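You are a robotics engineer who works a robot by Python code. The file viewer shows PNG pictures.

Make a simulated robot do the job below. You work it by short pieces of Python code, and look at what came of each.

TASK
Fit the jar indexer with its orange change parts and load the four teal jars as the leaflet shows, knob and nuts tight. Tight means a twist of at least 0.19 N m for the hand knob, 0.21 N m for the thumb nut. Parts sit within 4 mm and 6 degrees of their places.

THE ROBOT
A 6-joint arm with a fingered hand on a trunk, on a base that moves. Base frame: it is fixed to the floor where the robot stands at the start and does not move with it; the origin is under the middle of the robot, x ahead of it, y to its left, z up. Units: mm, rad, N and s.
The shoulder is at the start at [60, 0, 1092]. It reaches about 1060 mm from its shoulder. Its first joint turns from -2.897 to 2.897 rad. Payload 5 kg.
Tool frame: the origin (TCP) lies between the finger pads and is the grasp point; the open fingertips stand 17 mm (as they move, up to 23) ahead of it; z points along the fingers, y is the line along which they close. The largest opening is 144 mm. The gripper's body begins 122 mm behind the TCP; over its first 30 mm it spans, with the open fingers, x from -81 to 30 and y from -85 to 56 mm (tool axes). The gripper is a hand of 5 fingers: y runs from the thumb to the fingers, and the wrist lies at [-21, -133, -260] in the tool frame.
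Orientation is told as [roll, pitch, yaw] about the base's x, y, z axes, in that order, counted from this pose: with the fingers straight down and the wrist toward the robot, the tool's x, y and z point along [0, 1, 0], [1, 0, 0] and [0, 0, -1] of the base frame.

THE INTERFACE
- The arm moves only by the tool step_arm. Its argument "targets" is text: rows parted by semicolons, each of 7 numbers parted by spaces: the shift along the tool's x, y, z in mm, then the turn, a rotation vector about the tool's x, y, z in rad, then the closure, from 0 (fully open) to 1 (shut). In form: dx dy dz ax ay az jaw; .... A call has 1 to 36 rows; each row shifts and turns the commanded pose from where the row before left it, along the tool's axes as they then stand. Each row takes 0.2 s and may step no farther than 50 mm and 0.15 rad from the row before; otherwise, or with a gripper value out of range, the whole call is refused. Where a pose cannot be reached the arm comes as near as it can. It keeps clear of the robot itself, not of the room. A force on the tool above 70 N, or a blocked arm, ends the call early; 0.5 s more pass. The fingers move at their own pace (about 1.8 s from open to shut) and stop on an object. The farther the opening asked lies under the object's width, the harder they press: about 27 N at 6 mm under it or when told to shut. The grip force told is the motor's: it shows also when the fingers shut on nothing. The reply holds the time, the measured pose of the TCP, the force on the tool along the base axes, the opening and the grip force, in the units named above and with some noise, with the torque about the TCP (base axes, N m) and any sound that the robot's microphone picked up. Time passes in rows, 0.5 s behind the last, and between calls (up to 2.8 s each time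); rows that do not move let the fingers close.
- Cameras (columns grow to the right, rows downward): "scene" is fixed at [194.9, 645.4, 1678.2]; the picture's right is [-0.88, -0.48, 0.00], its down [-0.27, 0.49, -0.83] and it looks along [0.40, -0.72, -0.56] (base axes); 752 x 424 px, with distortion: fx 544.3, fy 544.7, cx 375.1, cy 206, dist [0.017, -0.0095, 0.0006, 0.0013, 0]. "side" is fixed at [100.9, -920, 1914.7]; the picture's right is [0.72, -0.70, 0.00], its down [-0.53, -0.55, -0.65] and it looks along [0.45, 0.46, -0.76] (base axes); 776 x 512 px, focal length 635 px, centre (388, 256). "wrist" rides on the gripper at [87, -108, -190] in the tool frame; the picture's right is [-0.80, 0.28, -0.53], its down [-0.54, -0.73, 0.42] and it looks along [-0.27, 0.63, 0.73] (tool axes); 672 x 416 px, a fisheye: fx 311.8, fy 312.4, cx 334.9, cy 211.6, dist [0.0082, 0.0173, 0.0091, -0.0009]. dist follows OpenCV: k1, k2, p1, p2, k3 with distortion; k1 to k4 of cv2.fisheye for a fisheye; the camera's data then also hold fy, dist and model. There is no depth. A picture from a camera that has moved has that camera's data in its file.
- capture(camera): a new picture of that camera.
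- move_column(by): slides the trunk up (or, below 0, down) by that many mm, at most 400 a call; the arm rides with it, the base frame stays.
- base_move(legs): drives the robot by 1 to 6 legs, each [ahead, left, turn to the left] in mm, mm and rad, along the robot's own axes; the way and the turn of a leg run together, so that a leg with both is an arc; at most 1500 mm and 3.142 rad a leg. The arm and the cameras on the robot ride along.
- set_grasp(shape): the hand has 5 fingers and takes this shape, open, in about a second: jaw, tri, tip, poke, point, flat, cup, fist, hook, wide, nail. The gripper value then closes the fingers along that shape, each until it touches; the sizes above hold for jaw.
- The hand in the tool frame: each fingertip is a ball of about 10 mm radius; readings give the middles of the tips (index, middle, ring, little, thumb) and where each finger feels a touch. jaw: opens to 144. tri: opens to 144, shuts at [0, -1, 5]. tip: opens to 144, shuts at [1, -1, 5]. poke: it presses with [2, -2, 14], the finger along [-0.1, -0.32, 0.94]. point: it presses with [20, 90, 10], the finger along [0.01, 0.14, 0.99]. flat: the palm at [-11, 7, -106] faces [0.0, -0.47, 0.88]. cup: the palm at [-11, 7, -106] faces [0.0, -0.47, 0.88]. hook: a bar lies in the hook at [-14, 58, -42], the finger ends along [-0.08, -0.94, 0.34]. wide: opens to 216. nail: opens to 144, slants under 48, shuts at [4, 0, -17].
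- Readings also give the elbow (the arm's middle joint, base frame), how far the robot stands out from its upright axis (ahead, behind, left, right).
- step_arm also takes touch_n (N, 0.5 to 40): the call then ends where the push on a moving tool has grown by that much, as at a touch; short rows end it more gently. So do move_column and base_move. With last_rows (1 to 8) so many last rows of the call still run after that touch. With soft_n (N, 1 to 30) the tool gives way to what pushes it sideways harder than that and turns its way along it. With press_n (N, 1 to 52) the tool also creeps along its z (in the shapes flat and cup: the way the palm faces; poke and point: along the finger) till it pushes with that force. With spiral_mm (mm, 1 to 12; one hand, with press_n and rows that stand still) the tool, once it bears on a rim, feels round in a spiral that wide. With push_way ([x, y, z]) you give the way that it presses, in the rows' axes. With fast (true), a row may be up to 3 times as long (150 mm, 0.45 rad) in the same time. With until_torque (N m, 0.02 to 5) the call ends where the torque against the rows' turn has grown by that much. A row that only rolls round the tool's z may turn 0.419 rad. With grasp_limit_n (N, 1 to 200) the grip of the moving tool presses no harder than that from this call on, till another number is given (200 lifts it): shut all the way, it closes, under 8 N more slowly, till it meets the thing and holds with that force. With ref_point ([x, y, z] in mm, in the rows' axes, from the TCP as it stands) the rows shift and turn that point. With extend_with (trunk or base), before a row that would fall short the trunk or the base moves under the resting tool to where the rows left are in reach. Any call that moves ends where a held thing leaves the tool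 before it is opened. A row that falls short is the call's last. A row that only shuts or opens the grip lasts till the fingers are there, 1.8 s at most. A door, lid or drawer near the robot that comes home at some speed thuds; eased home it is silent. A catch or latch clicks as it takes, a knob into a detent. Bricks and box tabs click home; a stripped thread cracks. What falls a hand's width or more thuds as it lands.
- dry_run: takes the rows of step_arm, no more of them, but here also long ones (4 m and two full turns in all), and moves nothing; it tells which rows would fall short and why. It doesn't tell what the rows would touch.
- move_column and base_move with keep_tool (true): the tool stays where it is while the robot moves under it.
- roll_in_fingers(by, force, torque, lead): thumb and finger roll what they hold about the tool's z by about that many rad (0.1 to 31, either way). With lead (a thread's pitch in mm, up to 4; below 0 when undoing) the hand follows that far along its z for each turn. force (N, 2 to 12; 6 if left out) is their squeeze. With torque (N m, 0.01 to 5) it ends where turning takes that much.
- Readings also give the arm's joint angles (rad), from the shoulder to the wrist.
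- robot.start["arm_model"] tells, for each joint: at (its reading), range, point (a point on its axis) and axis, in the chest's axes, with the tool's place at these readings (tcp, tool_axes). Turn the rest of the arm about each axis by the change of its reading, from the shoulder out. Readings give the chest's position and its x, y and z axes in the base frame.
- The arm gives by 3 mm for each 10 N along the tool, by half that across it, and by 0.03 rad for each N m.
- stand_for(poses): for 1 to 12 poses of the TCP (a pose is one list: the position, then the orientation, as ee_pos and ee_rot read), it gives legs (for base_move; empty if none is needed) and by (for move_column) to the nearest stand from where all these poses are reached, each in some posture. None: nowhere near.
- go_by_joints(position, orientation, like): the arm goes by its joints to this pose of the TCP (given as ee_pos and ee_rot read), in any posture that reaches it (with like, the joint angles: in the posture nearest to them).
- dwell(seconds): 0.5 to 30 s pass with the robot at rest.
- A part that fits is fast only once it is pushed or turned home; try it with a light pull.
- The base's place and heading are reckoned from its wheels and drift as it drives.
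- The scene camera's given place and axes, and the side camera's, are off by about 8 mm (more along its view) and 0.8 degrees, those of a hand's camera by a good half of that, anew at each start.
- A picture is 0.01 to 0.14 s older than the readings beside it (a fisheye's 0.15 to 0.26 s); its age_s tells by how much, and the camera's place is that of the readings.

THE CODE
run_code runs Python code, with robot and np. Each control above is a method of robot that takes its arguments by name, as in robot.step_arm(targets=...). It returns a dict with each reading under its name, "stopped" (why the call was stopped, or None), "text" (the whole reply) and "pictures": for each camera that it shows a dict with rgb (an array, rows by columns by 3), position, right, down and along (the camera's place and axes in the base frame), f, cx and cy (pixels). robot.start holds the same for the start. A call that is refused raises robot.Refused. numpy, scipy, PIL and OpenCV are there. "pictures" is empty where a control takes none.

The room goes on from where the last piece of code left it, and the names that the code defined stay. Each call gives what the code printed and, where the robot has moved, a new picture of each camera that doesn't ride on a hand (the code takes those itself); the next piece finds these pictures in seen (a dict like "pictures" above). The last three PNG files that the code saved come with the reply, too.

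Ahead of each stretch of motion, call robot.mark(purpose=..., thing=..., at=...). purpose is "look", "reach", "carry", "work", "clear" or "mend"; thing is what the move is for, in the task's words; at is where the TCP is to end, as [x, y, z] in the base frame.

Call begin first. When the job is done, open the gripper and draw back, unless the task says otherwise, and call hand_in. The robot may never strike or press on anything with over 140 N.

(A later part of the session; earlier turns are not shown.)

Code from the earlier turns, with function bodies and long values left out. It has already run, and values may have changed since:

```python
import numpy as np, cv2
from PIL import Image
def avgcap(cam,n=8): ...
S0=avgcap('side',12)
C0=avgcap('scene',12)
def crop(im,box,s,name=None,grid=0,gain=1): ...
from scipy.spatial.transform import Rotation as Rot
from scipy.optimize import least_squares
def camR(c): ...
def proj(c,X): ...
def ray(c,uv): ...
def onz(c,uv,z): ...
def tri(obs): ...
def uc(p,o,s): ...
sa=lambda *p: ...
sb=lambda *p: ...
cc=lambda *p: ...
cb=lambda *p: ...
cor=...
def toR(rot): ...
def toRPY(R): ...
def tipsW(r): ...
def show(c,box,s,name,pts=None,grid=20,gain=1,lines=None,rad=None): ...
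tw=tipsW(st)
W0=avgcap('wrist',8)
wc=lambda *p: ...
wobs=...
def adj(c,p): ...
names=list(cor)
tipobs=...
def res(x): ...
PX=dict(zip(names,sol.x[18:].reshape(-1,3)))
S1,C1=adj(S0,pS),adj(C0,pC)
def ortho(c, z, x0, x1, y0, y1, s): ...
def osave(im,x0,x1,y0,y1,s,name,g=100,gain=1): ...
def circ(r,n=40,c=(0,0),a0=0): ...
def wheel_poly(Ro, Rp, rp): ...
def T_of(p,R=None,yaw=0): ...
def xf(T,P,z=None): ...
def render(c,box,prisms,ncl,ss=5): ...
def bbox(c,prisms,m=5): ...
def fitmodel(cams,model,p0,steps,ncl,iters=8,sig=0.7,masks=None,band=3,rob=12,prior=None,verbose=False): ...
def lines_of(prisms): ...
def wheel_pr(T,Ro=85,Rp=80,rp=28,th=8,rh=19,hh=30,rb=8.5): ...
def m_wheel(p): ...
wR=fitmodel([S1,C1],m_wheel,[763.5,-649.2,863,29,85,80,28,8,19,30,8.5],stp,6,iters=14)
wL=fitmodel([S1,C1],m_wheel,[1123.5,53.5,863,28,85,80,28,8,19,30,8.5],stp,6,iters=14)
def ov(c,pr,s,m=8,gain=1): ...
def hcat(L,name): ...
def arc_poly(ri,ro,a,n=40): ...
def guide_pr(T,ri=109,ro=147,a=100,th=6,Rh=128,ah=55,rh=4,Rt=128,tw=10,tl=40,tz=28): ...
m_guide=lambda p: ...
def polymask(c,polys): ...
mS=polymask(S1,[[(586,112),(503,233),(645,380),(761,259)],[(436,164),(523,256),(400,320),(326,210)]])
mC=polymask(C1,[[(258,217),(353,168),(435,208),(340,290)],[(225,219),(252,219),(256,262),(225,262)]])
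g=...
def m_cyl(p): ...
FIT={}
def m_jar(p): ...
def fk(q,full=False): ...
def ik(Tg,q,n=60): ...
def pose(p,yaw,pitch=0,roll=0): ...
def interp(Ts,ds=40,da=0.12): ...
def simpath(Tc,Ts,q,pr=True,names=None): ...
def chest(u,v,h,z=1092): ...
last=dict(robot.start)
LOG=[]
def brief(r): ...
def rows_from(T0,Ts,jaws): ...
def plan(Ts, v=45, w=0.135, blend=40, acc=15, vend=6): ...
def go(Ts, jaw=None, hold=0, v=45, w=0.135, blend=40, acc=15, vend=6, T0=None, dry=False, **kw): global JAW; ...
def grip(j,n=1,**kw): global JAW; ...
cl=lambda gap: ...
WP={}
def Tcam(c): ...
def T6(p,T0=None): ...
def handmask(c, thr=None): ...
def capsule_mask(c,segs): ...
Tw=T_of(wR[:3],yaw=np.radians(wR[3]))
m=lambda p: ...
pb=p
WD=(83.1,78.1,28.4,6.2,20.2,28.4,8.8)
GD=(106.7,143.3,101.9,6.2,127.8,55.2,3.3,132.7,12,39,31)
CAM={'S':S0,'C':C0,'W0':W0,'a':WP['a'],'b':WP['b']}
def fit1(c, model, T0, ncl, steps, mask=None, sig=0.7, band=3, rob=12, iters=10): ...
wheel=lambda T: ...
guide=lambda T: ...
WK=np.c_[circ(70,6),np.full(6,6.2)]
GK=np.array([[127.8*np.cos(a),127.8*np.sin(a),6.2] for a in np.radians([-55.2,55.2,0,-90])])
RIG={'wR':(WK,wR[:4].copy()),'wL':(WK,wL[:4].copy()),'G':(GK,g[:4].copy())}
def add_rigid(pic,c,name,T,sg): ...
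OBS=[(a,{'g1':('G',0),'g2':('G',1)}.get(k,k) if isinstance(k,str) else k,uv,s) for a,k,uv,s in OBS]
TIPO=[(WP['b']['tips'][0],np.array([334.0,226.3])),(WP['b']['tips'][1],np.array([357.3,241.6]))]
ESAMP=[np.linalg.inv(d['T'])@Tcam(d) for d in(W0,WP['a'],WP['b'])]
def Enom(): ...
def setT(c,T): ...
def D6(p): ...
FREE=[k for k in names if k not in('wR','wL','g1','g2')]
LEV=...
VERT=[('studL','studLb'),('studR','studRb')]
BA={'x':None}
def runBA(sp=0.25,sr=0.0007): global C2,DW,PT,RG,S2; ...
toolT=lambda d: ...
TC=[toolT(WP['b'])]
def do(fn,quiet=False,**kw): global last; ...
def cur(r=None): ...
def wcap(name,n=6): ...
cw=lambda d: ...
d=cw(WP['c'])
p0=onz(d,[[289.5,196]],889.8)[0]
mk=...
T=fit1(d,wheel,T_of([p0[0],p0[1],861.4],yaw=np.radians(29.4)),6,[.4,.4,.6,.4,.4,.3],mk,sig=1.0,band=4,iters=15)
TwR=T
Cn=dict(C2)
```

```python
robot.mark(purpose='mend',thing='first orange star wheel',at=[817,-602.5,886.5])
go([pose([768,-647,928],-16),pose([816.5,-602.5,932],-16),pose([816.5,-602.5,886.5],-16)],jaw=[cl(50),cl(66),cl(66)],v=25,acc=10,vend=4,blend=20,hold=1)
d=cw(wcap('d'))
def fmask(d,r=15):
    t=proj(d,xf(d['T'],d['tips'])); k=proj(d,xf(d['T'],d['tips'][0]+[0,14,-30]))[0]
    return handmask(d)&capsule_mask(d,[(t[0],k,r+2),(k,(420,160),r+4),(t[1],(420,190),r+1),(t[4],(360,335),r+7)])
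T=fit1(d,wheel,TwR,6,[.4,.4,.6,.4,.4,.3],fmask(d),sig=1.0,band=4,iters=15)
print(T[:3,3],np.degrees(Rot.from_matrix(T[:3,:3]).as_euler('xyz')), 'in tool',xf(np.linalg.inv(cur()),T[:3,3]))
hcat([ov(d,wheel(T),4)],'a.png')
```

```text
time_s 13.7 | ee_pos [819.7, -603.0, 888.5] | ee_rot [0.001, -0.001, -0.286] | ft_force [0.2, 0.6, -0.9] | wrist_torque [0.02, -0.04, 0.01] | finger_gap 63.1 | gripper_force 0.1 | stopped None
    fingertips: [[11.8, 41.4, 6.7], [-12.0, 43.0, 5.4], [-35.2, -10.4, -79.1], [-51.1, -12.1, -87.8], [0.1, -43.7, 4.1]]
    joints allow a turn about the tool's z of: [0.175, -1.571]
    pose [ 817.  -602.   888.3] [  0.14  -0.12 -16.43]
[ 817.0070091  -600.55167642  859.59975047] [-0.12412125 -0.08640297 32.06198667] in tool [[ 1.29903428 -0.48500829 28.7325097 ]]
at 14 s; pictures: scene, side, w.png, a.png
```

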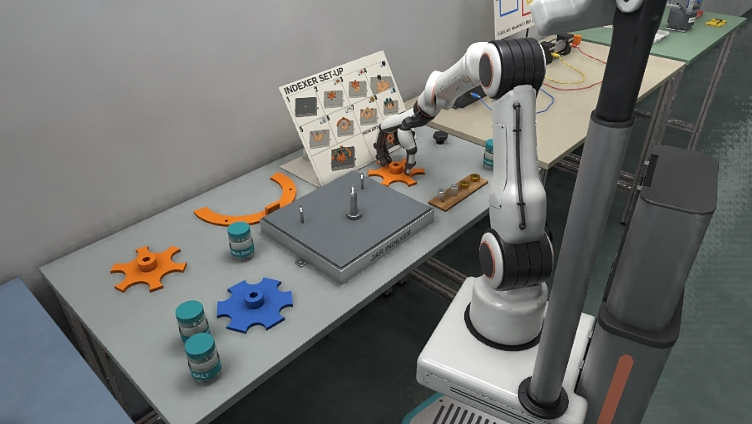

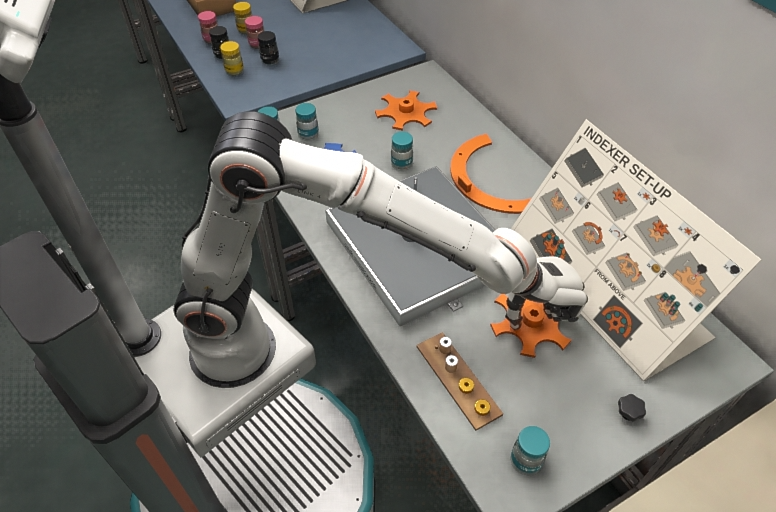

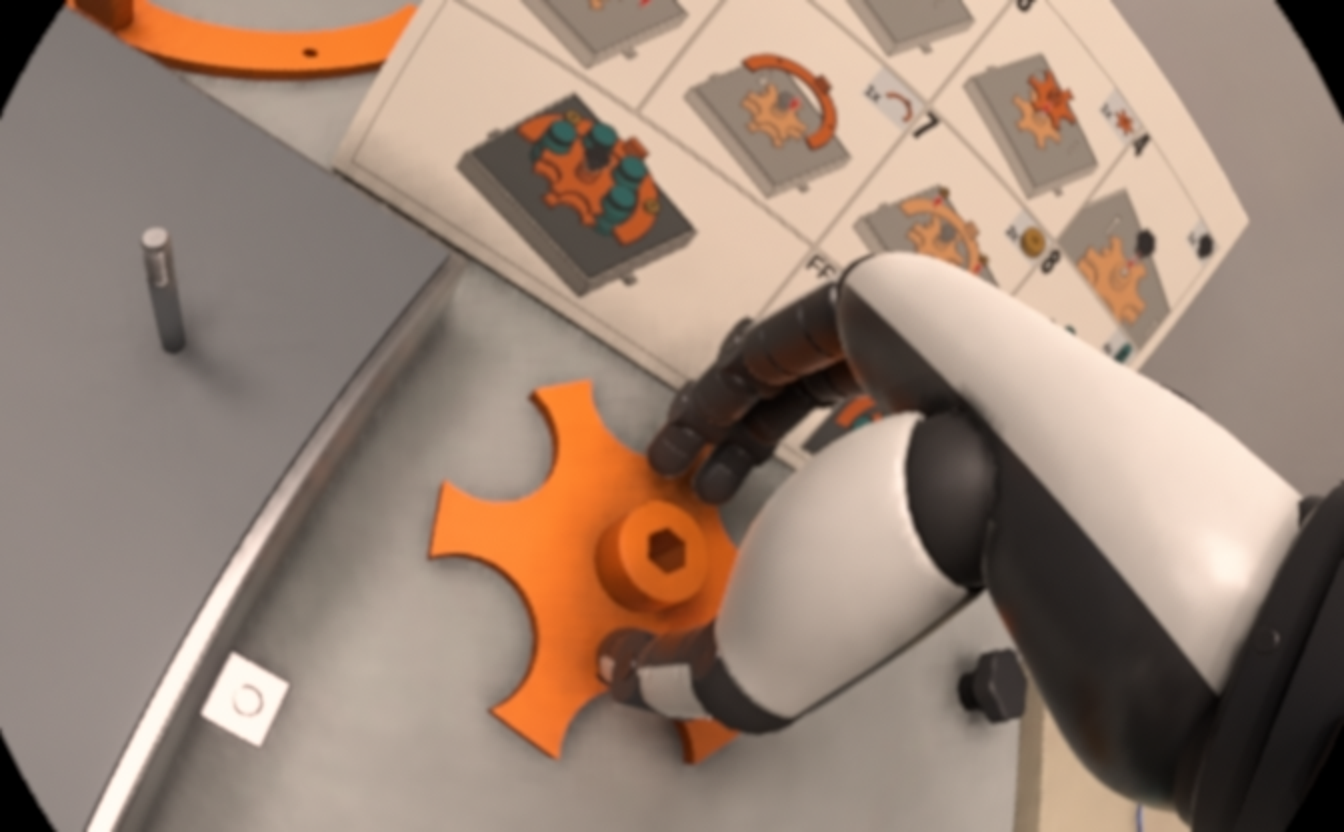

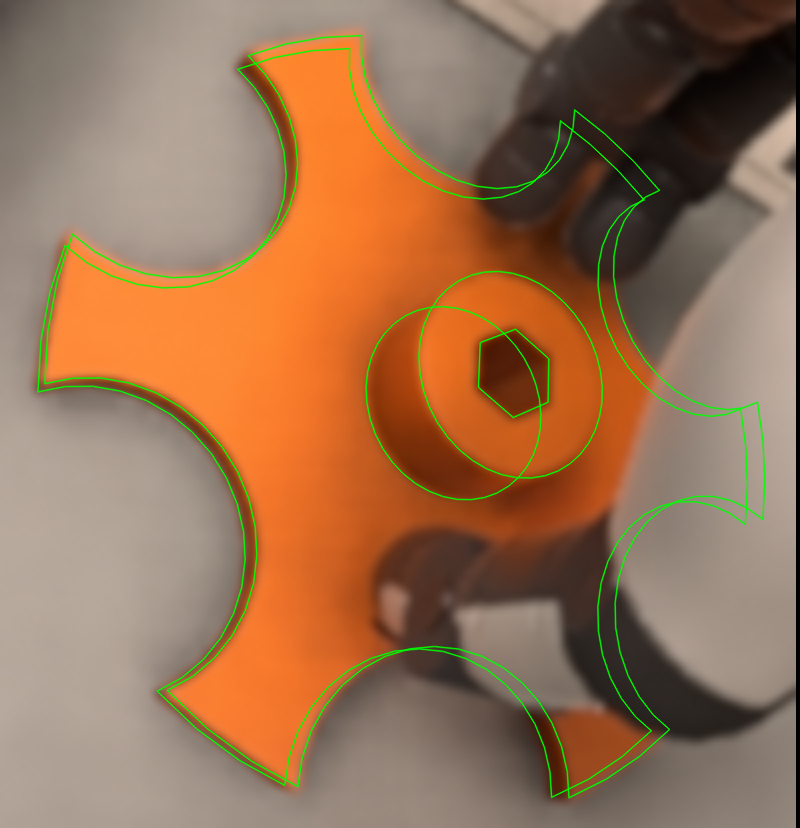

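```python
JAW=cl(28)
do('step_arm',targets='1.3 -0.6 3 0 0 0 %.4f; 0 0 0 0 0 0 %.4f; 0 0 0 0 0 0 %.4f'%(cl(60),JAW,JAW))
d=cw(wcap('e'))
T=fit1(d,wheel,T,6,[.4,.4,.6,.4,.4,.3],fmask(d),sig=1.0,band=4,iters=15)
H=np.linalg.inv(d['T'])@T
print(T[:3,3],np.degrees(Rot.from_matrix(T[:3,:3]).as_euler('xyz')), 'in tool',H[:3,3],H[:3,2])
hcat([ov(d,wheel(T),4)],'a.png')
import re
def rowsT(s):
    T=np.eye(4)
    for r in s.split(';'):
        v=[float(x) for x in r.split()]; T=T@T_of(v[:3],Rot.from_rotvec(v[3:6]).as_matrix())
    return T
def rd(text,k): return np.array(eval(re.search(k+r': (.*)',text).group(1)))
A=np.eye(4); ch=[]
for fn,kw,tx in LOG[2:]:
    if fn=='step_arm': A=A@rowsT(kw['targets'])
    ch.append((A.copy(),T_of(rd(tx,'ee_pos'),toR(rd(tx,'ee_rot'))),rd(tx,'joint angles'),T_of(rd(tx,'chest position'),rd(tx,'chest axes').T)))
for (A_,M,q,Tc),pic in zip(ch,['a','b',None,'c','d','e']):
    f=lambda M:(lambda X:np.r_[X[:3,3].round(1),np.degrees(toRPY(X[:3,:3])).round(2)])(M@np.linalg.inv(A_)@A)
    print(f(M),f(toolT(WP[pic])) if pic else None,f(Tc@fk(q)))
```

```text
time_s 15.4 | ee_pos [819.5, -600.2, 884.8] | ee_rot [0.001, -0.003, -0.286] | ft_force [0.5, 0.7, 2.0] | wrist_torque [-0.04, -0.04, 0.01] | finger_gap 34.4 | gripper_force 26.9 | stopped None
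    mean force: [-0.24, 0.19, 1.21]
    fingertips: [[11.8, 26.4, 5.3], [-12.6, 25.6, 4.8], [-35.0, -9.3, -88.6], [-50.4, -8.8, -96.4], [0.4, -24.6, 3.1]]
    touch: [[9.1, 20.2, 4.7], [-9.4, 19.8, 5.5], -, -, [1.2, -17.8, 3.7]]
    joints allow a turn about the tool's z of: [0.175, -1.571]
    pose [ 818.6 -600.9  884.8] [  0.12  -0.21 -16.42]
[ 821.63699526 -602.0130749   860.22307983] [ 0.83180489 -0.52277289 32.40419484] in tool [-0.23064107  3.15727806 24.54027407] [-0.01437663  0.0086661  -0.9998591 ]
[ 817.8  -601.8   883.4     0.02   -0.19  -16.2 ] [ 816.9  -602.5   883.9    -0.05   -0.12  -16.25] [ 819.1  -604.    884.2    -0.06   -0.1   -16.24]
[ 819.6  -601.1   883.7     0.19   -0.01  -16.13] [ 818.8  -600.5   884.      0.09   -0.05  -16.15] [ 819.3  -600.5   884.6    -0.02    0.03  -16.1 ]
[ 817.4  -600.7   883.8     0.01   -0.04  -16.05] None [ 819.   -599.9   885.7    -0.08   -0.1   -15.97]
[ 817.4  -600.7   884.2     0.01   -0.04  -16.05] [ 816.2  -601.    883.5    -0.03    0.02  -15.99] [ 818.9  -600.    885.7    -0.05   -0.07  -16.03]
[ 819.5  -601.6   885.5     0.06   -0.06  -16.39] [ 816.8  -600.5   885.3     0.13   -0.11  -16.42] [ 820.   -600.5   886.4     0.11   -0.1   -16.35]
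[ 819.5  -600.2   884.8     0.06   -0.17  -16.39] [ 818.6  -600.9   884.8     0.12   -0.21  -16.42] [ 820.5  -600.8   886.6     0.07   -0.21  -16.44]
at 15 s; pictures: scene, side, w.png, a.png
```

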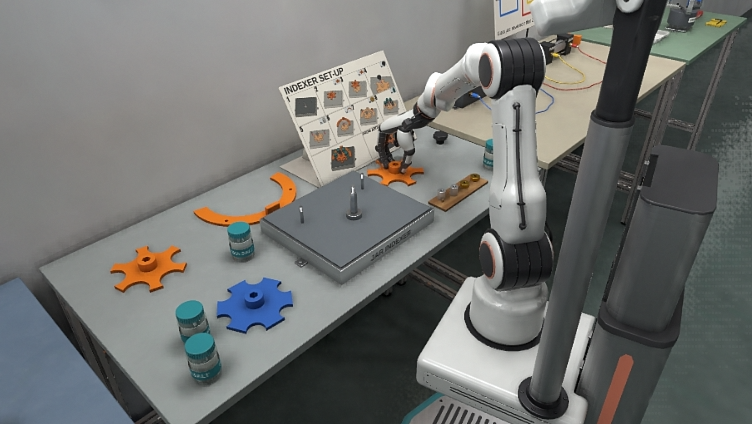

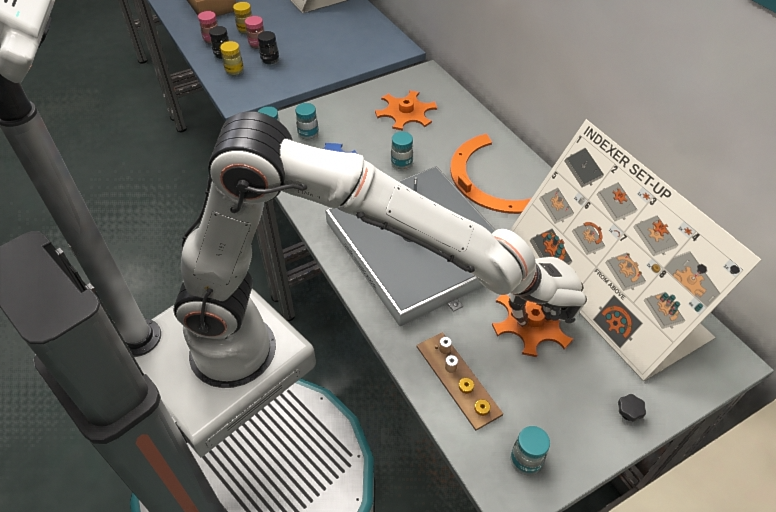

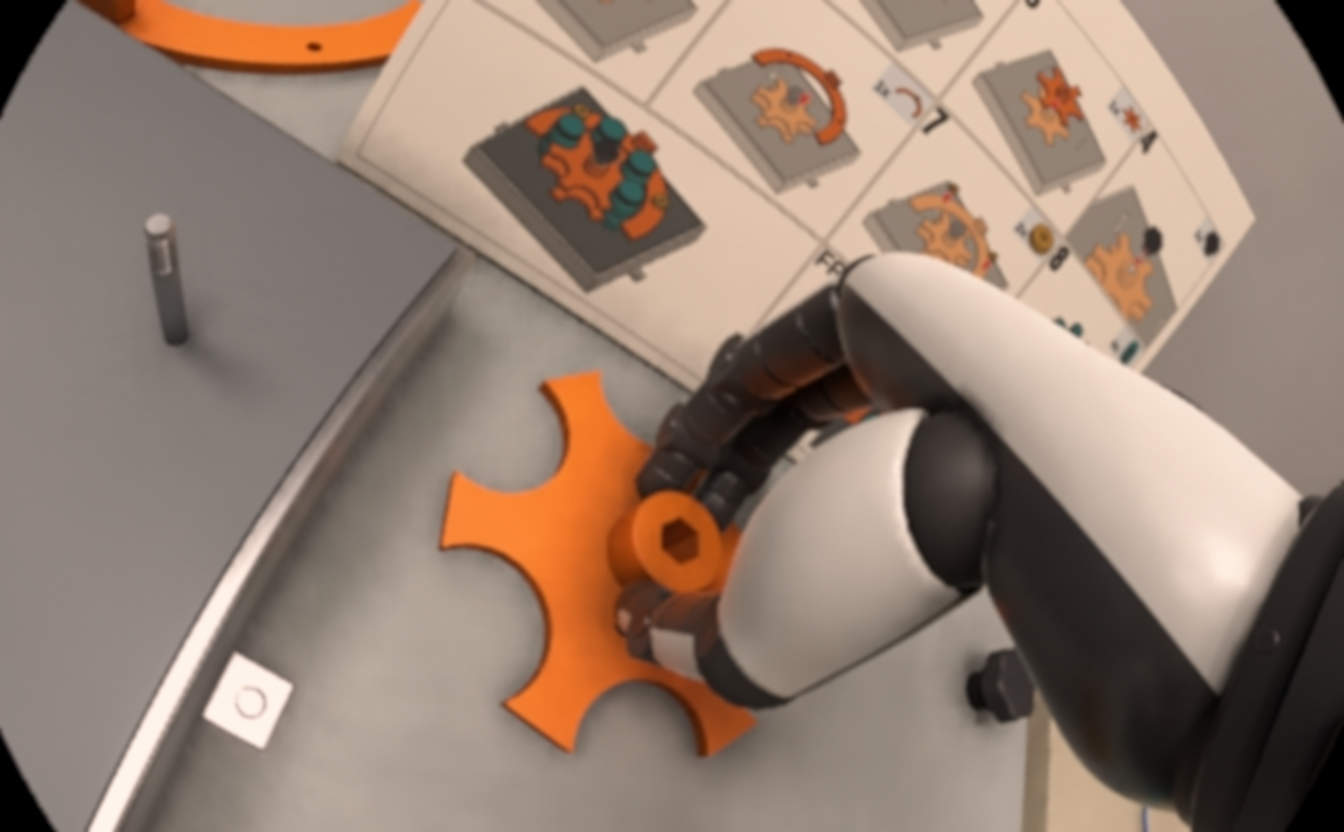

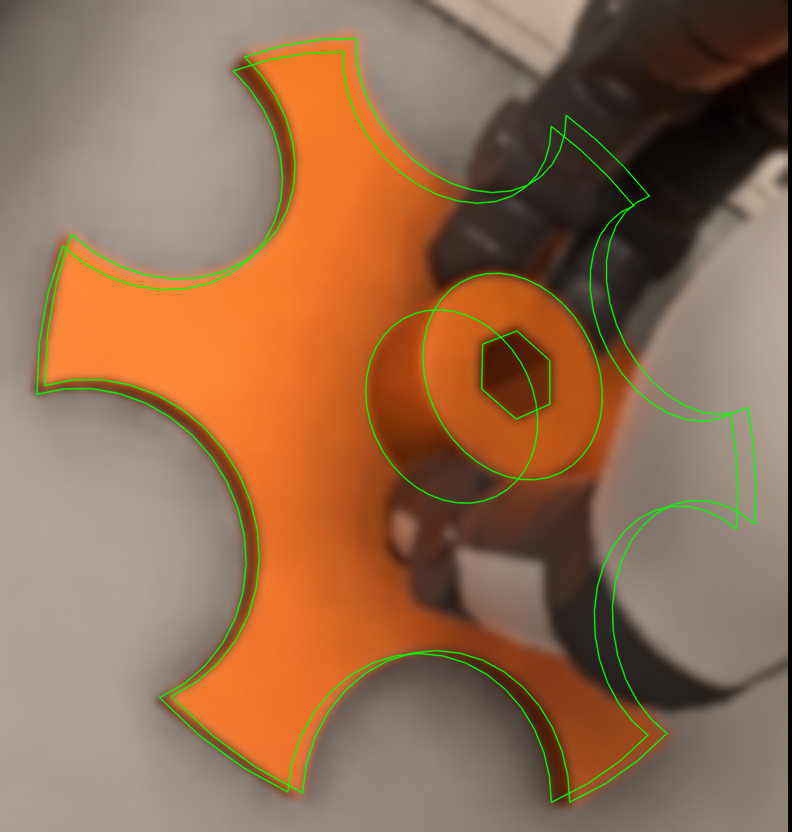

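```python
def blendT(Ts,w):
    w=np.array(w,float)/sum(w); return T_of(sum(a*T[:3,3] for a,T in zip(w,Ts)),Rot.from_matrix([T[:3,:3] for T in Ts]).mean(w).as_matrix())
TC[0]=pose([818.3,-601,884.4],-16.25,np.radians(-.08),np.radians(.06))
MEAS=[None]
def do(fn,quiet=False,**kw):
    global last
    r=getattr(robot,fn)(**kw); LOG.append((fn,kw,r['text']))
    if 'ee_pos' in r:
        last=r; c=robot.capture(camera='wrist')['pictures']['wrist']; Te=T_of(r['ee_pos'],toR(r['ee_rot']))
        ESAMP.append(np.linalg.inv(Te)@Tcam(c)); M=blendT([Te,toolT(c)],[1,1]); MEAS[0]=M
        plain=fn=='step_arm' and not r['stopped'] and not any(k in kw for k in('press_n','soft_n','spiral_mm'))
        Pd=TC[0]@rowsT(kw['targets']) if plain else TC[0] if fn in('set_grasp','dwell') else M
        TC[0]=blendT([Pd,M],[3,1]) if np.linalg.norm(Pd[:3,3]-M[:3,3])<5 else M
    if not quiet: brief(r); print('    meas',MEAS[0][:3,3].round(1),np.degrees(toRPY(MEAS[0][:3,:3])).round(2),'cmd',TC[0][:3,3].round(1),np.degrees(toRPY(TC[0][:3,:3])).round(2))
    return r
robot.mark(purpose='carry',thing='first orange star wheel',at=[780,-296,940])
go([pose([817,-601,985],-16.2),pose([800,-500,1030],-10),pose([786,-410,1032],-3.2)],v=40,blend=45,hold=1)
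d=cw(wcap('f'))
T=fit1(d,wheel,d['T']@H,6,[.4,.4,.6,.4,.4,.3],fmask(d),sig=1.0,band=4,iters=15)
H=np.linalg.inv(d['T'])@T
print(T[:3,3],np.degrees(Rot.from_matrix(T[:3,:3]).as_euler('xyz')), 'in tool',H[:3,3],H[:3,2])
show(d,(0,0,420,416),3,'a.png',np.array([PT[k] for k in('shaft','studL','studLb','studR','studRb')]),lines=lines_of(wheel(T)))
```

```text
time_s 18.2 | ee_pos [786.9, -408.9, 1031.5] | ee_rot [0.0, 0.001, -0.057] | ft_force [-0.2, 0.2, -1.3] | wrist_torque [-0.02, 0.01, 0.02] | finger_gap 34.6 | gripper_force 26.8 | stopped None
    fingertips: [[13.7, 25.8, 5.1], [-12.6, 25.6, 4.8], [-35.6, -7.5, -93.5], [-52.6, -9.0, -99.2], [0.4, -24.6, 3.1]]
    touch: [[9.6, 20.2, 4.5], [-8.9, 19.8, 4.9], -, -, [0.2, -17.9, 4.0]]
    joints allow a turn about the tool's z of: [3.142, -1.571]
    meas [ 786.6 -409.2 1031.7] [ 0.01 -0.03 -3.25] cmd [ 786.1 -409.8 1031.9] [ 0.   -0.01 -3.21]
[ 789.42398004 -409.59084949 1007.75036591] [ 0.38890629 -0.31006561 46.05381058] in tool [ 0.16695692  3.08806343 24.22890974] [-0.00812164  0.00357258 -0.99996064]
at 18 s; pictures: scene, side, w.png, a.png
```

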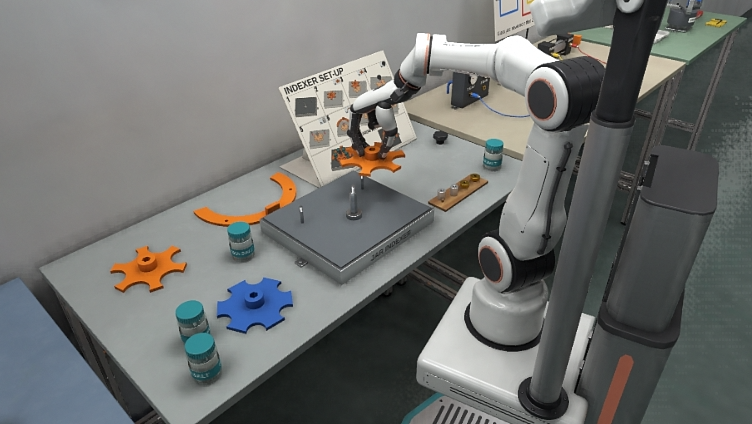

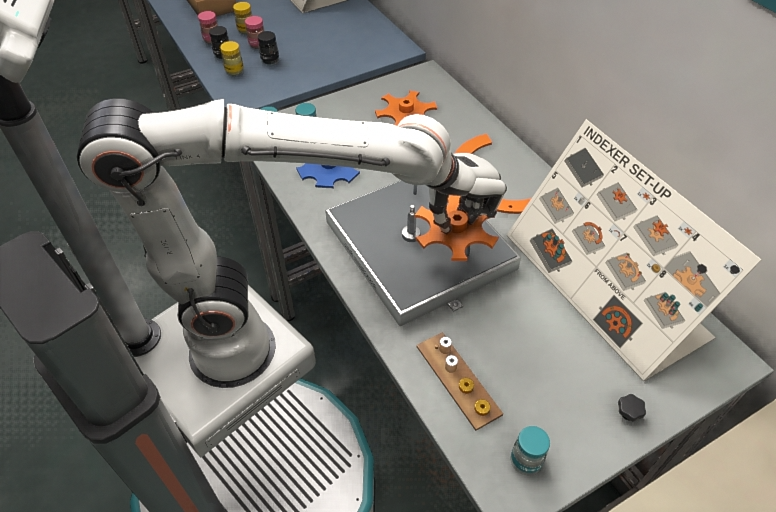

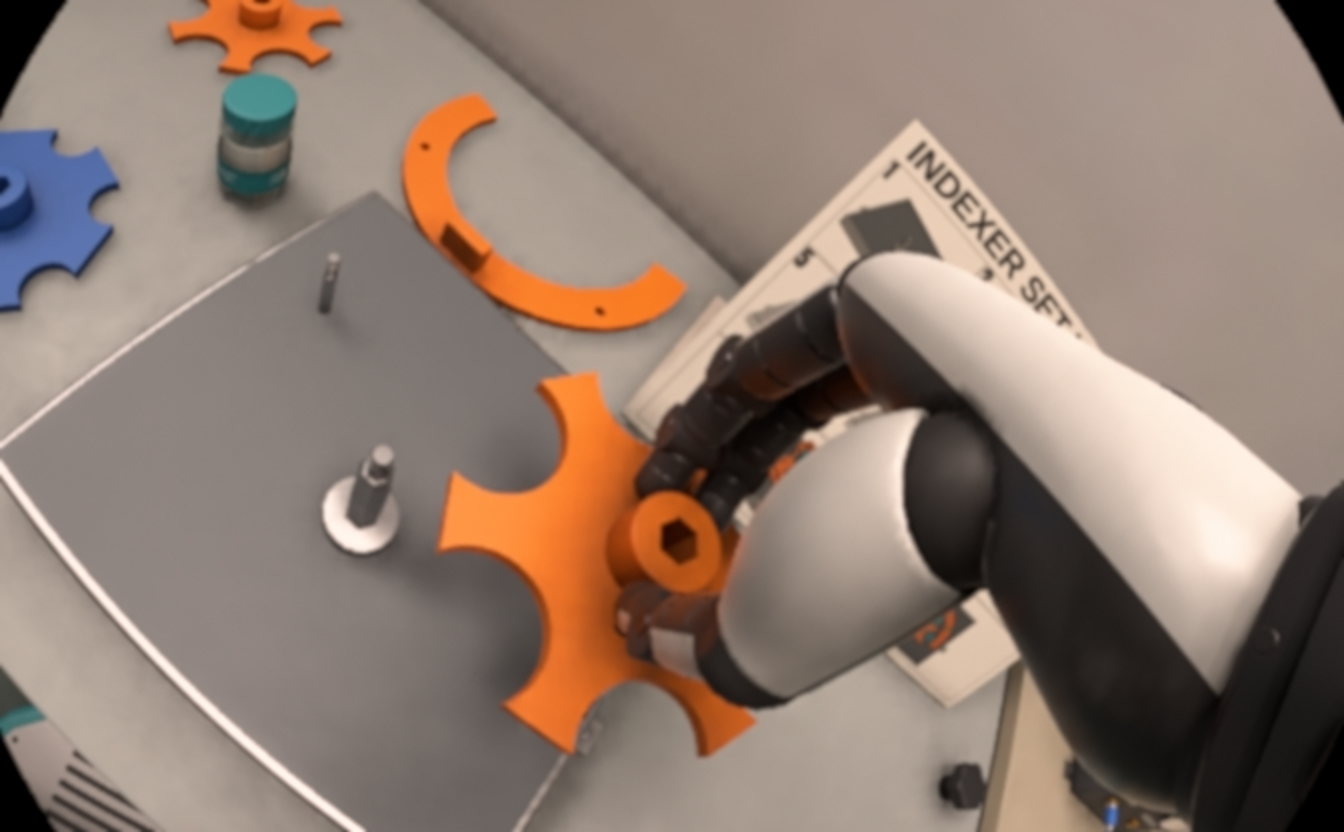

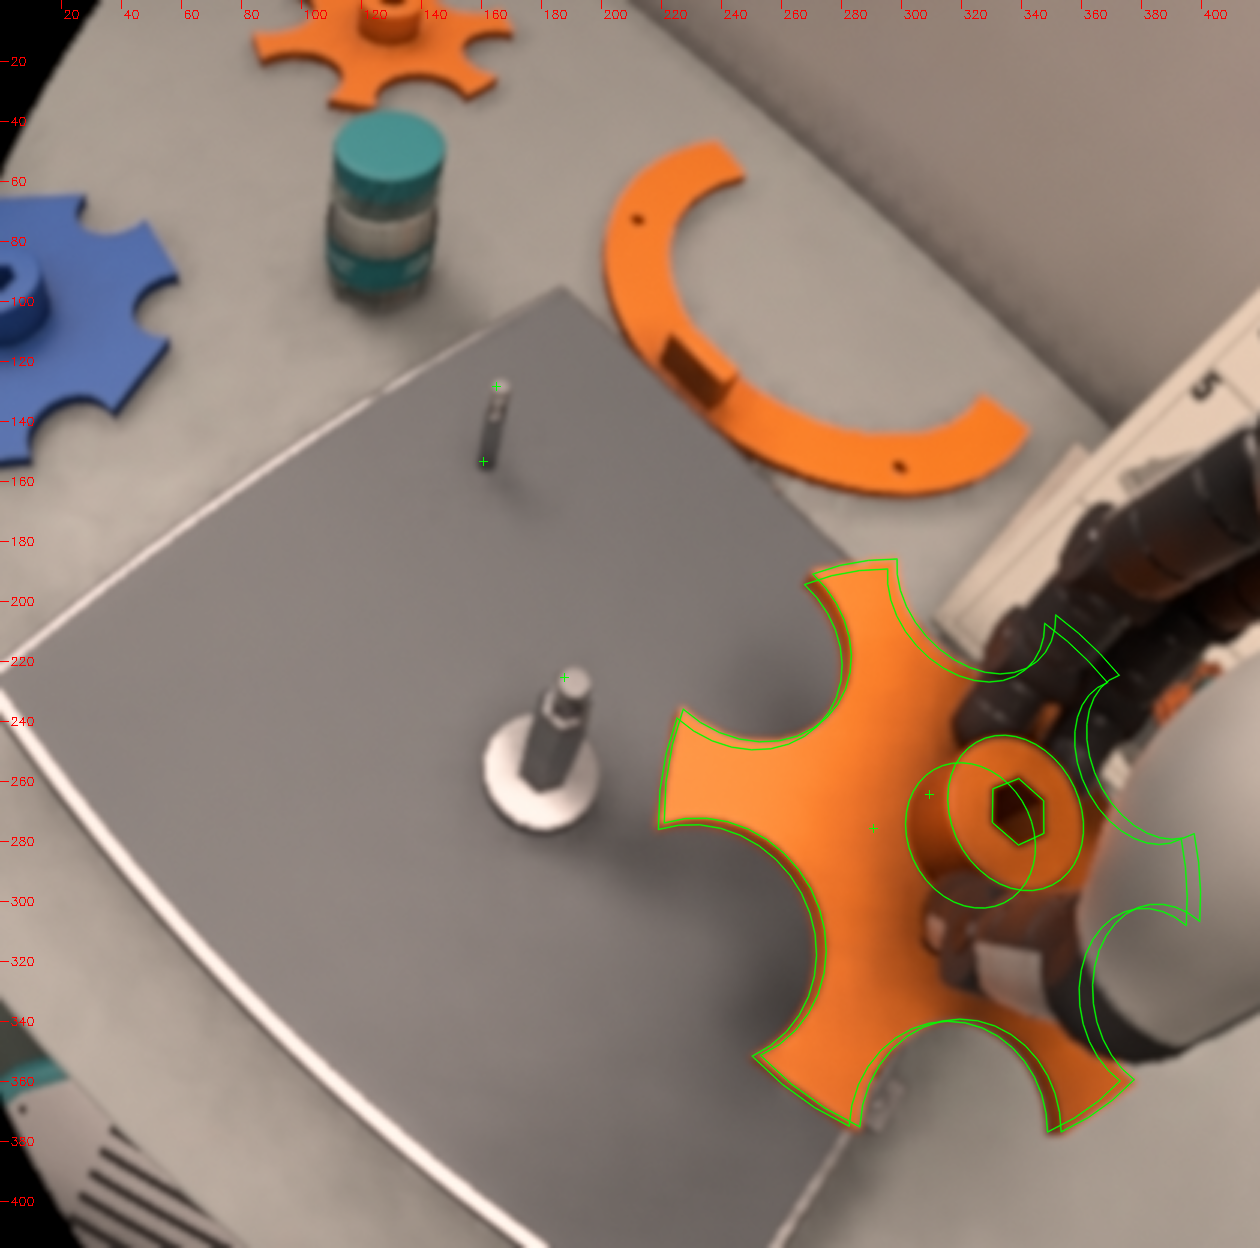

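```python
d=cw(WP['f'])
def shaft_pr(T,rc=20,zc=10,rh=8,zh=68,rt=4.5,zt=84): return [(T,circ(rc),0,zc,1,2),(T,circ(rh,6,a0=np.pi/6),zc,zh,3,4),(T,circ(rt,20),zh,zt,5,6)]
ms=lambda p:shaft_pr(T_of(p[:3],yaw=np.radians(p[3])),*p[4:])
ps=fitmodel([d],ms,[782.9,-298,905.6,-14.4,20,10,8,68,4.5,84.5],[.3,.3,0,1.5,.3,0,.3,0,.3,0],7,iters=14,sig=1.0,rob=25); print(ps.round(2))
a=crop(d['rgb'],(155,215,205,280),14,None,5)
hcat([a,ov(d,ms(ps),14,m=4)],'a.png')
Sn=dict(S2); Sn['rgb']=avgcap('side')['rgb']; Cn=dict(C2); Cn['rgb']=avgcap('scene')['rgb']
hcat([crop(d['rgb'],(150,120,180,160),12,None,5),ov(Sn,wheel(T),7),ov(Cn,wheel(T),8)],'b.png')
hcat([crop(WP['c']['rgb'],(50,15,90,100),8,None,5),crop(WP['d']['rgb'],(60,105,100,190),8,None,5),crop(WP['e']['rgb'],(60,95,100,180),8,None,5)],'c.png')
```

```text
[ 782.79 -299.41  905.6    -9.96   19.85   10.      8.67   68.      3.95   84.5 ]
at 18 s; pictures: a.png, b.png, c.png
```

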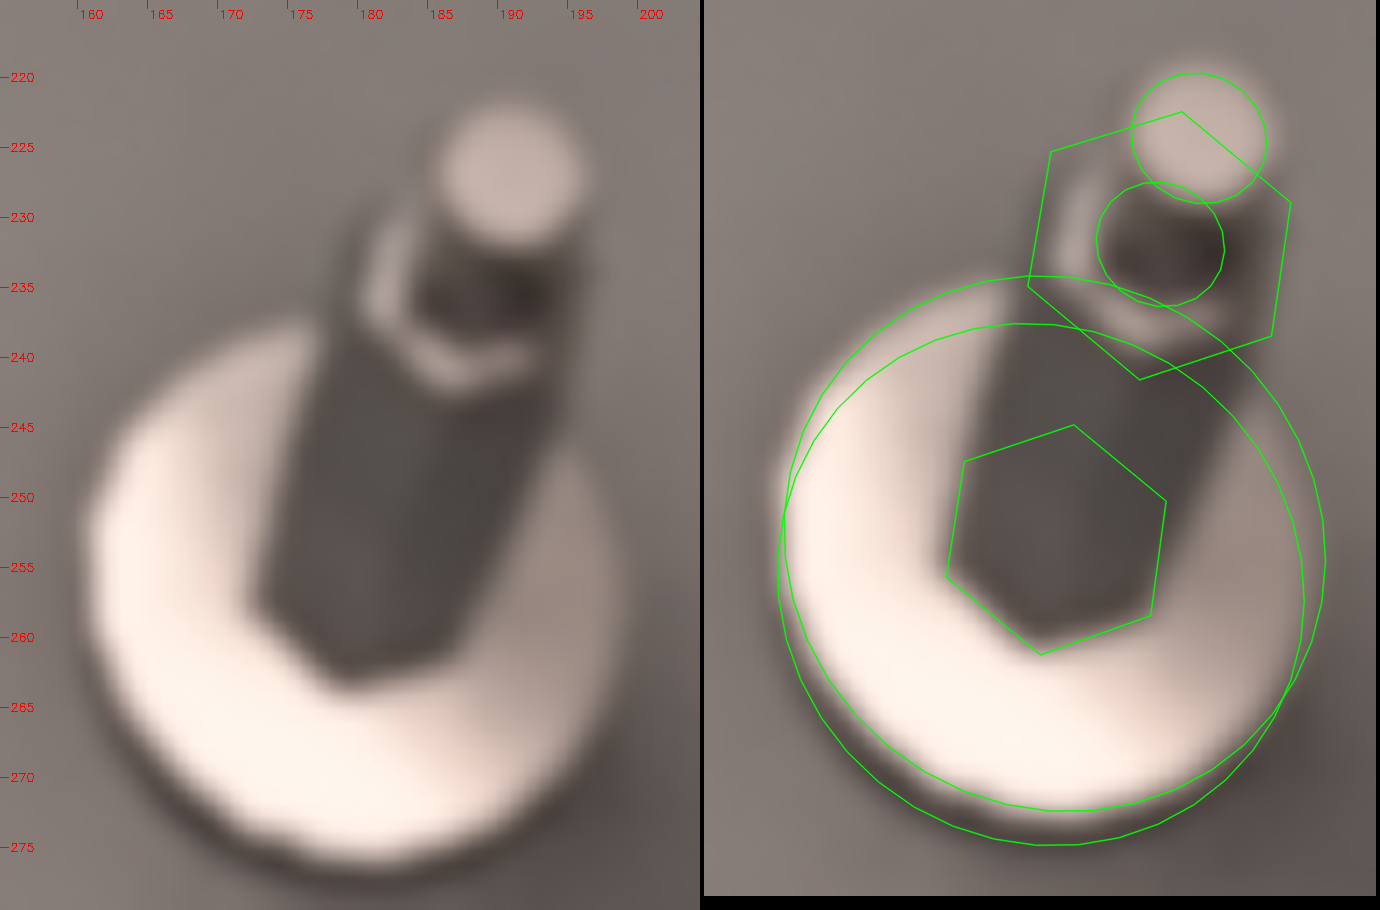

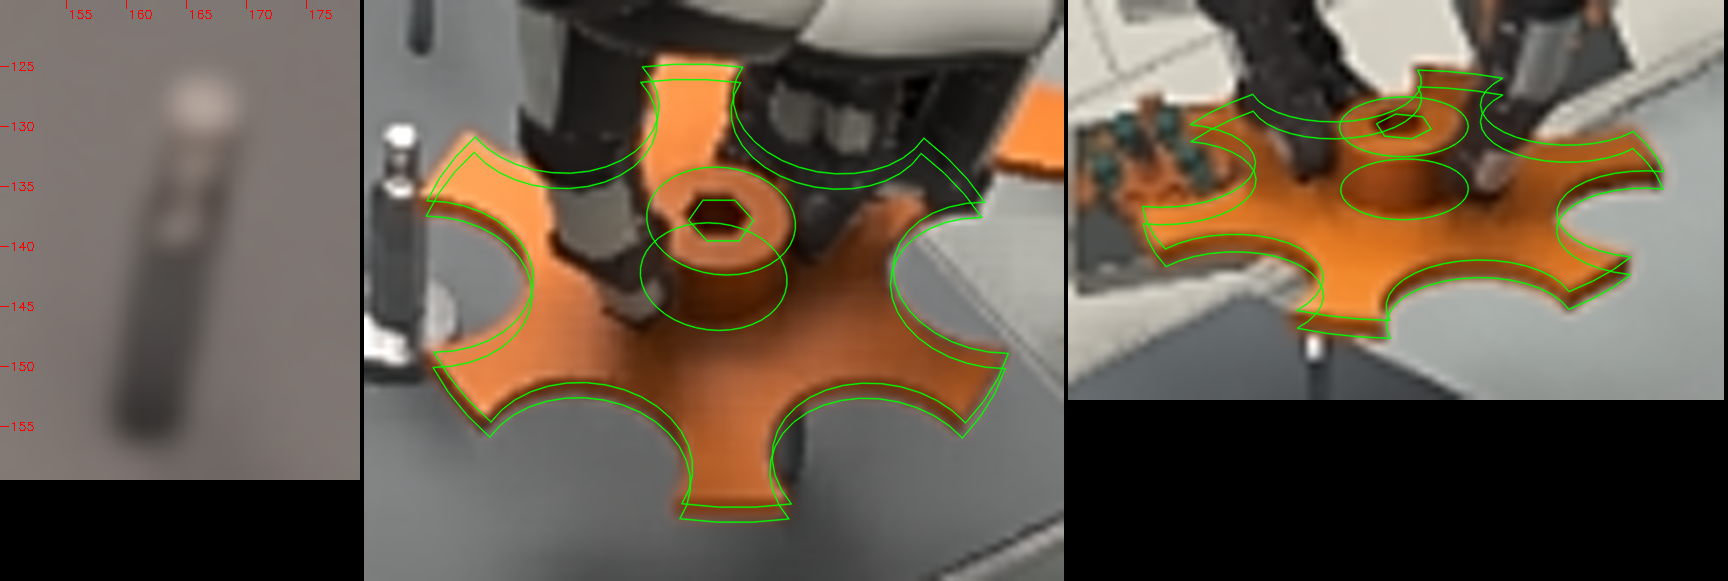

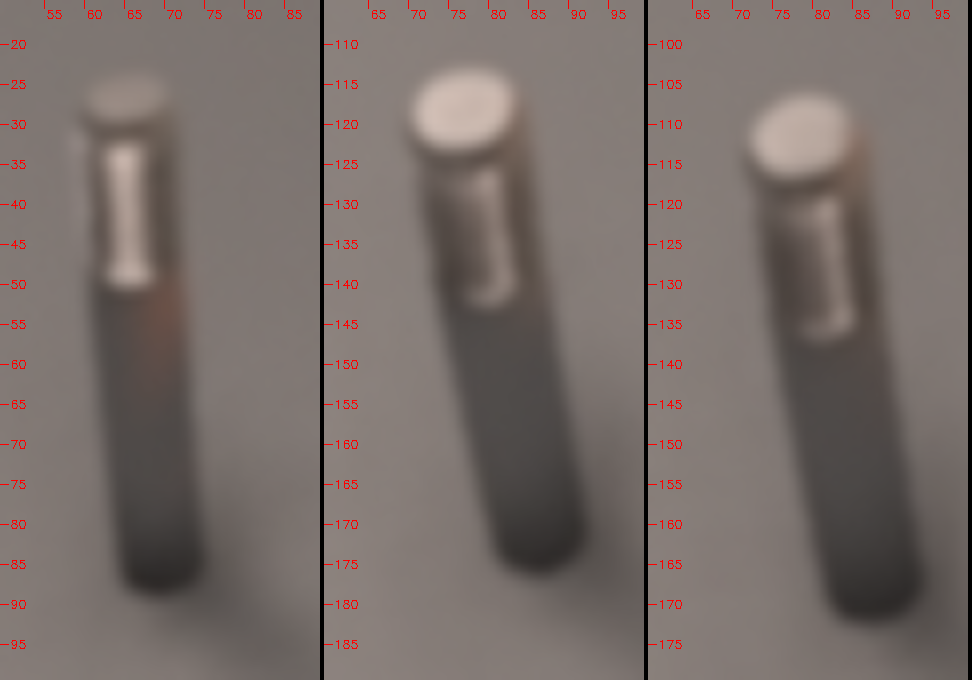

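```python
for k in 'cdf': CAM[k]=WP[k]
for pic,k,uv,sg in[('f','shaft',(190.9,227.2),.3),('f','studL',(166.3,128.3),.4),('f','studLb',(161.7,154.0),.6),('c','studR',(65.2,27.0),.6),('c','studRb',(69.7,85.2),.9),('d','studR',(77,118.3),.4),('d','studRb',(86.5,171.5),.9)]: OBS.append((pic,k,np.array(uv),sg))
# guide, jar and wheels in the new views
mk=handmask(d)&polymask(d,[[(187,94),(290,190),(200,200),(150,120)]])
Tg=fit1(d,guide,T_of(RG['G'][:3],yaw=np.radians(RG['G'][3])),6,[.5,.5,1,0,0,.3],mk,sig=1.0); add_rigid('f',d,'G',Tg,0.4)
jar=lambda T:[(T,circ(27),-79,-13.5,1,1),(T,circ(24.6),-13.5,0,2,3)]
Tj=fit1(d,jar,T_of(PT['jM']),4,[.4,.4,0,0,0,0],sig=1.0,rob=15); OBS.append(('f','jM',proj(d,Tj[:3,3])[0],.4))
RIG['wR2']=(WK,np.array([817,-601.5,861,32.06]))
for k in 'cd':
    c=cw(WP[k]); add_rigid(k,c,'wR2',fit1(c,wheel,TwR,6,[.4,.4,.6,.4,.4,.3],fmask(c),sig=1.0,band=4,iters=12),0.35)
RIG['wH']=(WK,np.array([*T[:3,3],46.05])); add_rigid('f',d,'wH',T,0.35)
def omask(c):
    I=np.asarray(c['rgb']); dark=((I.max(-1)<75)&(I[...,0]-I[...,2]<30)).astype(np.uint8); return cv2.dilate(dark,np.ones((3,3),np.uint8))==0
ims=[]
for pic,c in(('S',Sn),('C',Cn)):
    Tq=fit1(c,wheel,T,6,[.5,.5,0,0,0,.3],omask(c)); add_rigid(pic,c,'wH',Tq,0.4); ims.append(ov(c,wheel(Tq),7))
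hcat(ims,'a.png')
OBS=[o for o in OBS if not(o[0]=='C' and o[1]=='sp2')]+[('C','sp2',np.array([453.6,185.7]),.4)]
OBS=[o for o in OBS if not(o[0] in 'SC' and o[1]=='shaft')]+[('S','shaft',np.array([411.7,205.7]),.3),('C','shaft',np.array([352.4,186.6]),.35)]
runBA(sp=0.7,sr=0.0015)
c=BA['cs']['f']; print('wheel->shaft',PT['shaft']-RG['wH'][:3])
for z,uv in((PT['studLb'][2]+10,[(172.6,258.2),(179.2,264.3),(187.6,261.5)]),(PT['shaft'][2]-14,[(180.2,237.7),(186.7,243.2),(193.8,240.8)])):
    Q=onz(c,uv,z); print(Q-PT['shaft'],[np.degrees(np.arctan2(*(b-a)[1::-1]))%60 for a,b in((Q[0],Q[1]),(Q[1],Q[2]),(Q[0],Q[2]))])
print('studs',np.degrees(np.arctan2(*(PT['studL']-PT['studR'])[1::-1]))-90)
```

```text
cost 39.2 n 405 wrist [-0.2797  0.234  -1.1638 -0.0051 -0.0031 -0.0018] sd [0.8619 0.829  2.0476 0.0018 0.0018 0.0022] odo [ 3.9253 -0.8382  0.0023]
shaft [ 783.  -298.5  989.8] [1.6 1.3 1.9]; studL [ 880.  -215.5  952.1] [1.8 1.4 1.7]; studR [ 826.9 -418.8  952.1] [1.5 1.3 1.7]; studLb [ 880.  -215.5  905.3] [1.8 1.4 1.8]; studRb [ 826.9 -418.8  905.3] [1.5 1.3 1.8]; wB [832.5  31.1 890.7] [2.3 1.7 1.9]; sp1 [ 642.8 -526.6  893.6] [1.4 1.2 1.7]; sp2 [ 620.9 -561.5  893.6] [1.4 1.3 1.7]; n1 [ 608.5 -609.9  882.2] [1.4 1.3 1.7]; n2 [ 595.8 -658.3  882.1] [1.4 1.3 1.7]; jR [ 581.4 -769.8  940.4] [1.5 1.4 1.7]; jM [966.7 -88.3 940.4] [2.  1.6 1.7]; jL1 [797.  214.  940.4] [2.6 1.8 1.7]; jL2 [874.6 160.  940.4] [2.5 1.8 1.7]; knob [ 780.1 -843.5  889.3] [2.8 2.  3.7]; {'wR': array([ 767.56, -649.24,  861.26,   29.23]), 'wL': array([1125.88,   53.36,  861.3 ,   28.9 ]), 'G': array([1133.85, -292.05,  861.32,  164.53]), 'wR2': array([ 817.89, -601.  ,  861.11,   31.85]), 'wH': array([ 789.08, -409.05, 1008.28,   45.8 ])}
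bad [('a', 'studL', array([ 0.5, -1.1])), ('a', 'studR', array([ 1.4, -1.2])), ('S', 'shaft', array([0.3, 0.9]))]
tips [array([0.4, 0.2]), array([-0.5,  0. ])]
pp {'W0': [-0.0529, -0.0718, 0.005, -0.0001, 0.0002, 0.0001], 'a': [-0.1907, 0.0892, 0.2164, 0.0009, 0.0003, -0.0003], 'b': [-0.6467, -0.9903, -0.6114, -0.0007, 0.0007, 0.0002], 'c': [0.3708, 1.2472, -0.2586, 0.0004, -0.0005, 0.0004], 'd': [1.0506, -0.7398, 0.8394, 0.0001, -0.0003, -0.0006], 'f': [-0.3266, 0.4739, 0.0525, -0.0006, 0.0001, 0.0003]}
wheel->shaft [ -6.11956626 110.55169146 -18.45399123]
[[ -6.47157748   5.62901023 -74.51461773]
 [ -8.55442234  -3.07806173 -74.51461773]
 [ -1.62933     -9.16281009 -74.51461773]] [np.float64(16.546909933282393), np.float64(18.695769225539145), np.float64(48.126366866301794)]
[[ -6.74284865   4.09071363 -14.        ]
 [ -8.02549915  -2.85303976 -14.        ]
 [ -3.02146526  -7.01235413 -14.        ]] [np.float64(19.534291588079867), np.float64(20.266902383567846), np.float64(48.52945883118308)]
studs -14.644874461169849
at 18 s; pictures: a.png
```

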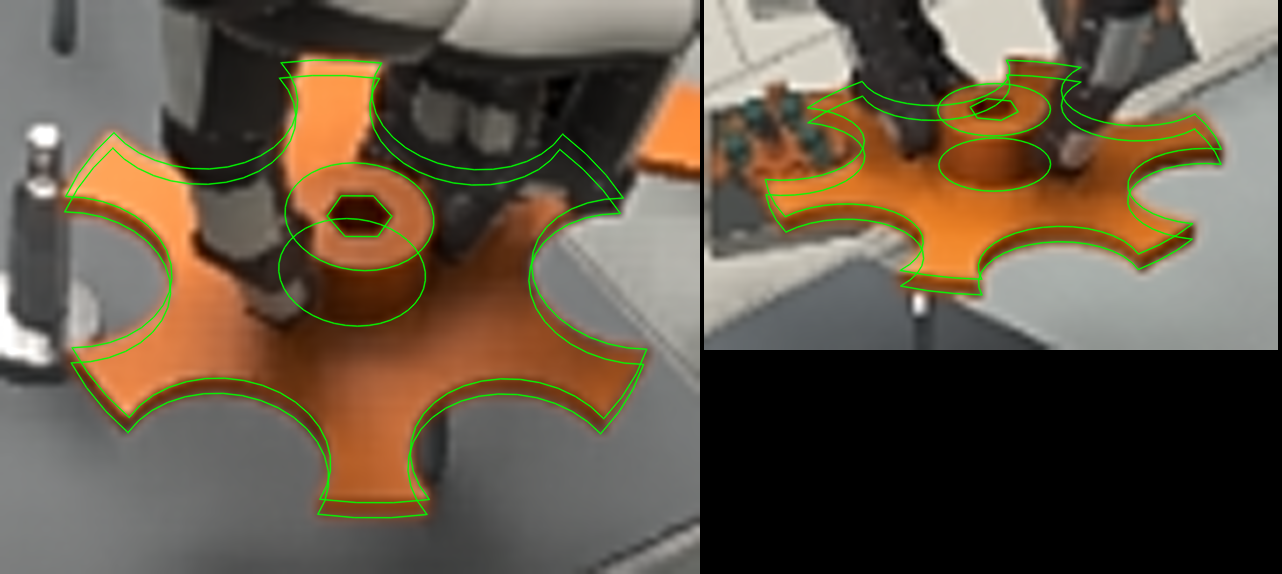

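```python
c=dict(BA['cs']['f']); c['rgb']=avgcap('wrist',20)['rgb']; s0=PT['shaft']
ims=[]
for z in(915.3,975.5):
    b=(s0[0]-22,s0[0]+22,s0[1]-22,s0[1]+22,16); im=np.clip(ortho(c,z,*b),0,255).astype(np.uint8).copy(); ims.append(im)
hcat(ims,'a.png')
from scipy.ndimage import map_coordinates
G=c['rgb'].mean(-1)
def edge_ang(z,nang,r0,half,sign):
    n=np.array([np.cos(np.radians(nang)),np.sin(np.radians(nang)),0]); t=np.array([-n[1],n[0],0]); ts=np.linspace(-half,half,15); rs=np.linspace(r0-2.5,r0+2.5,101); out=[]
    for a in ts:
        uv=proj(c,np.array([s0[0],s0[1],z])+a*t+rs[:,None]*n); v=map_coordinates(G,[uv[:,1],uv[:,0]],order=3); gr=np.clip(np.gradient(v)*sign,0,None); gr=np.clip(gr-gr.max()*.5,0,None); out.append((gr*rs).sum()/gr.sum())
    k=np.polyfit(ts,out,1); return round(nang-np.degrees(np.arctan(k[0])),1),round(k[1],2)
for na in(168,228): print(edge_ang(915.3,na,7.8,2.6,1),edge_ang(975.5,na,7.2,2.2,-1))
for y0 in(-16,-8):
  for zz in (0,1):
    ps=fitmodel([c],ms,[783,-298.5,905.3,y0,20,10,8.6,68,4.2,84.5],[.3,.3,0,1.5,.3,.5*zz,.3,1*zz,.3,.5*zz],7,iters=14,sig=1.0,rob=25); print(ps.round(2))
```

```text
(np.float64(164.8), np.float64(7.82)) (np.float64(164.3), np.float64(7.08))
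(np.float64(226.2), np.float64(8.05)) (np.float64(229.3), np.float64(7.08))
[ 782.84 -298.78  905.3   -10.72   19.91   10.      8.75   68.      3.87   84.5 ]
[ 782.96 -298.74  905.3   -12.79   19.93    9.03    8.75   70.4     4.16   84.82]
[ 782.9  -298.78  905.3   -12.58   19.93   10.      8.85   68.      3.87   84.5 ]
[ 783.72 -298.61  905.3   -11.95   20.06    6.77    8.8    68.69    4.16   82.99]
at 18 s; pictures: a.png
```

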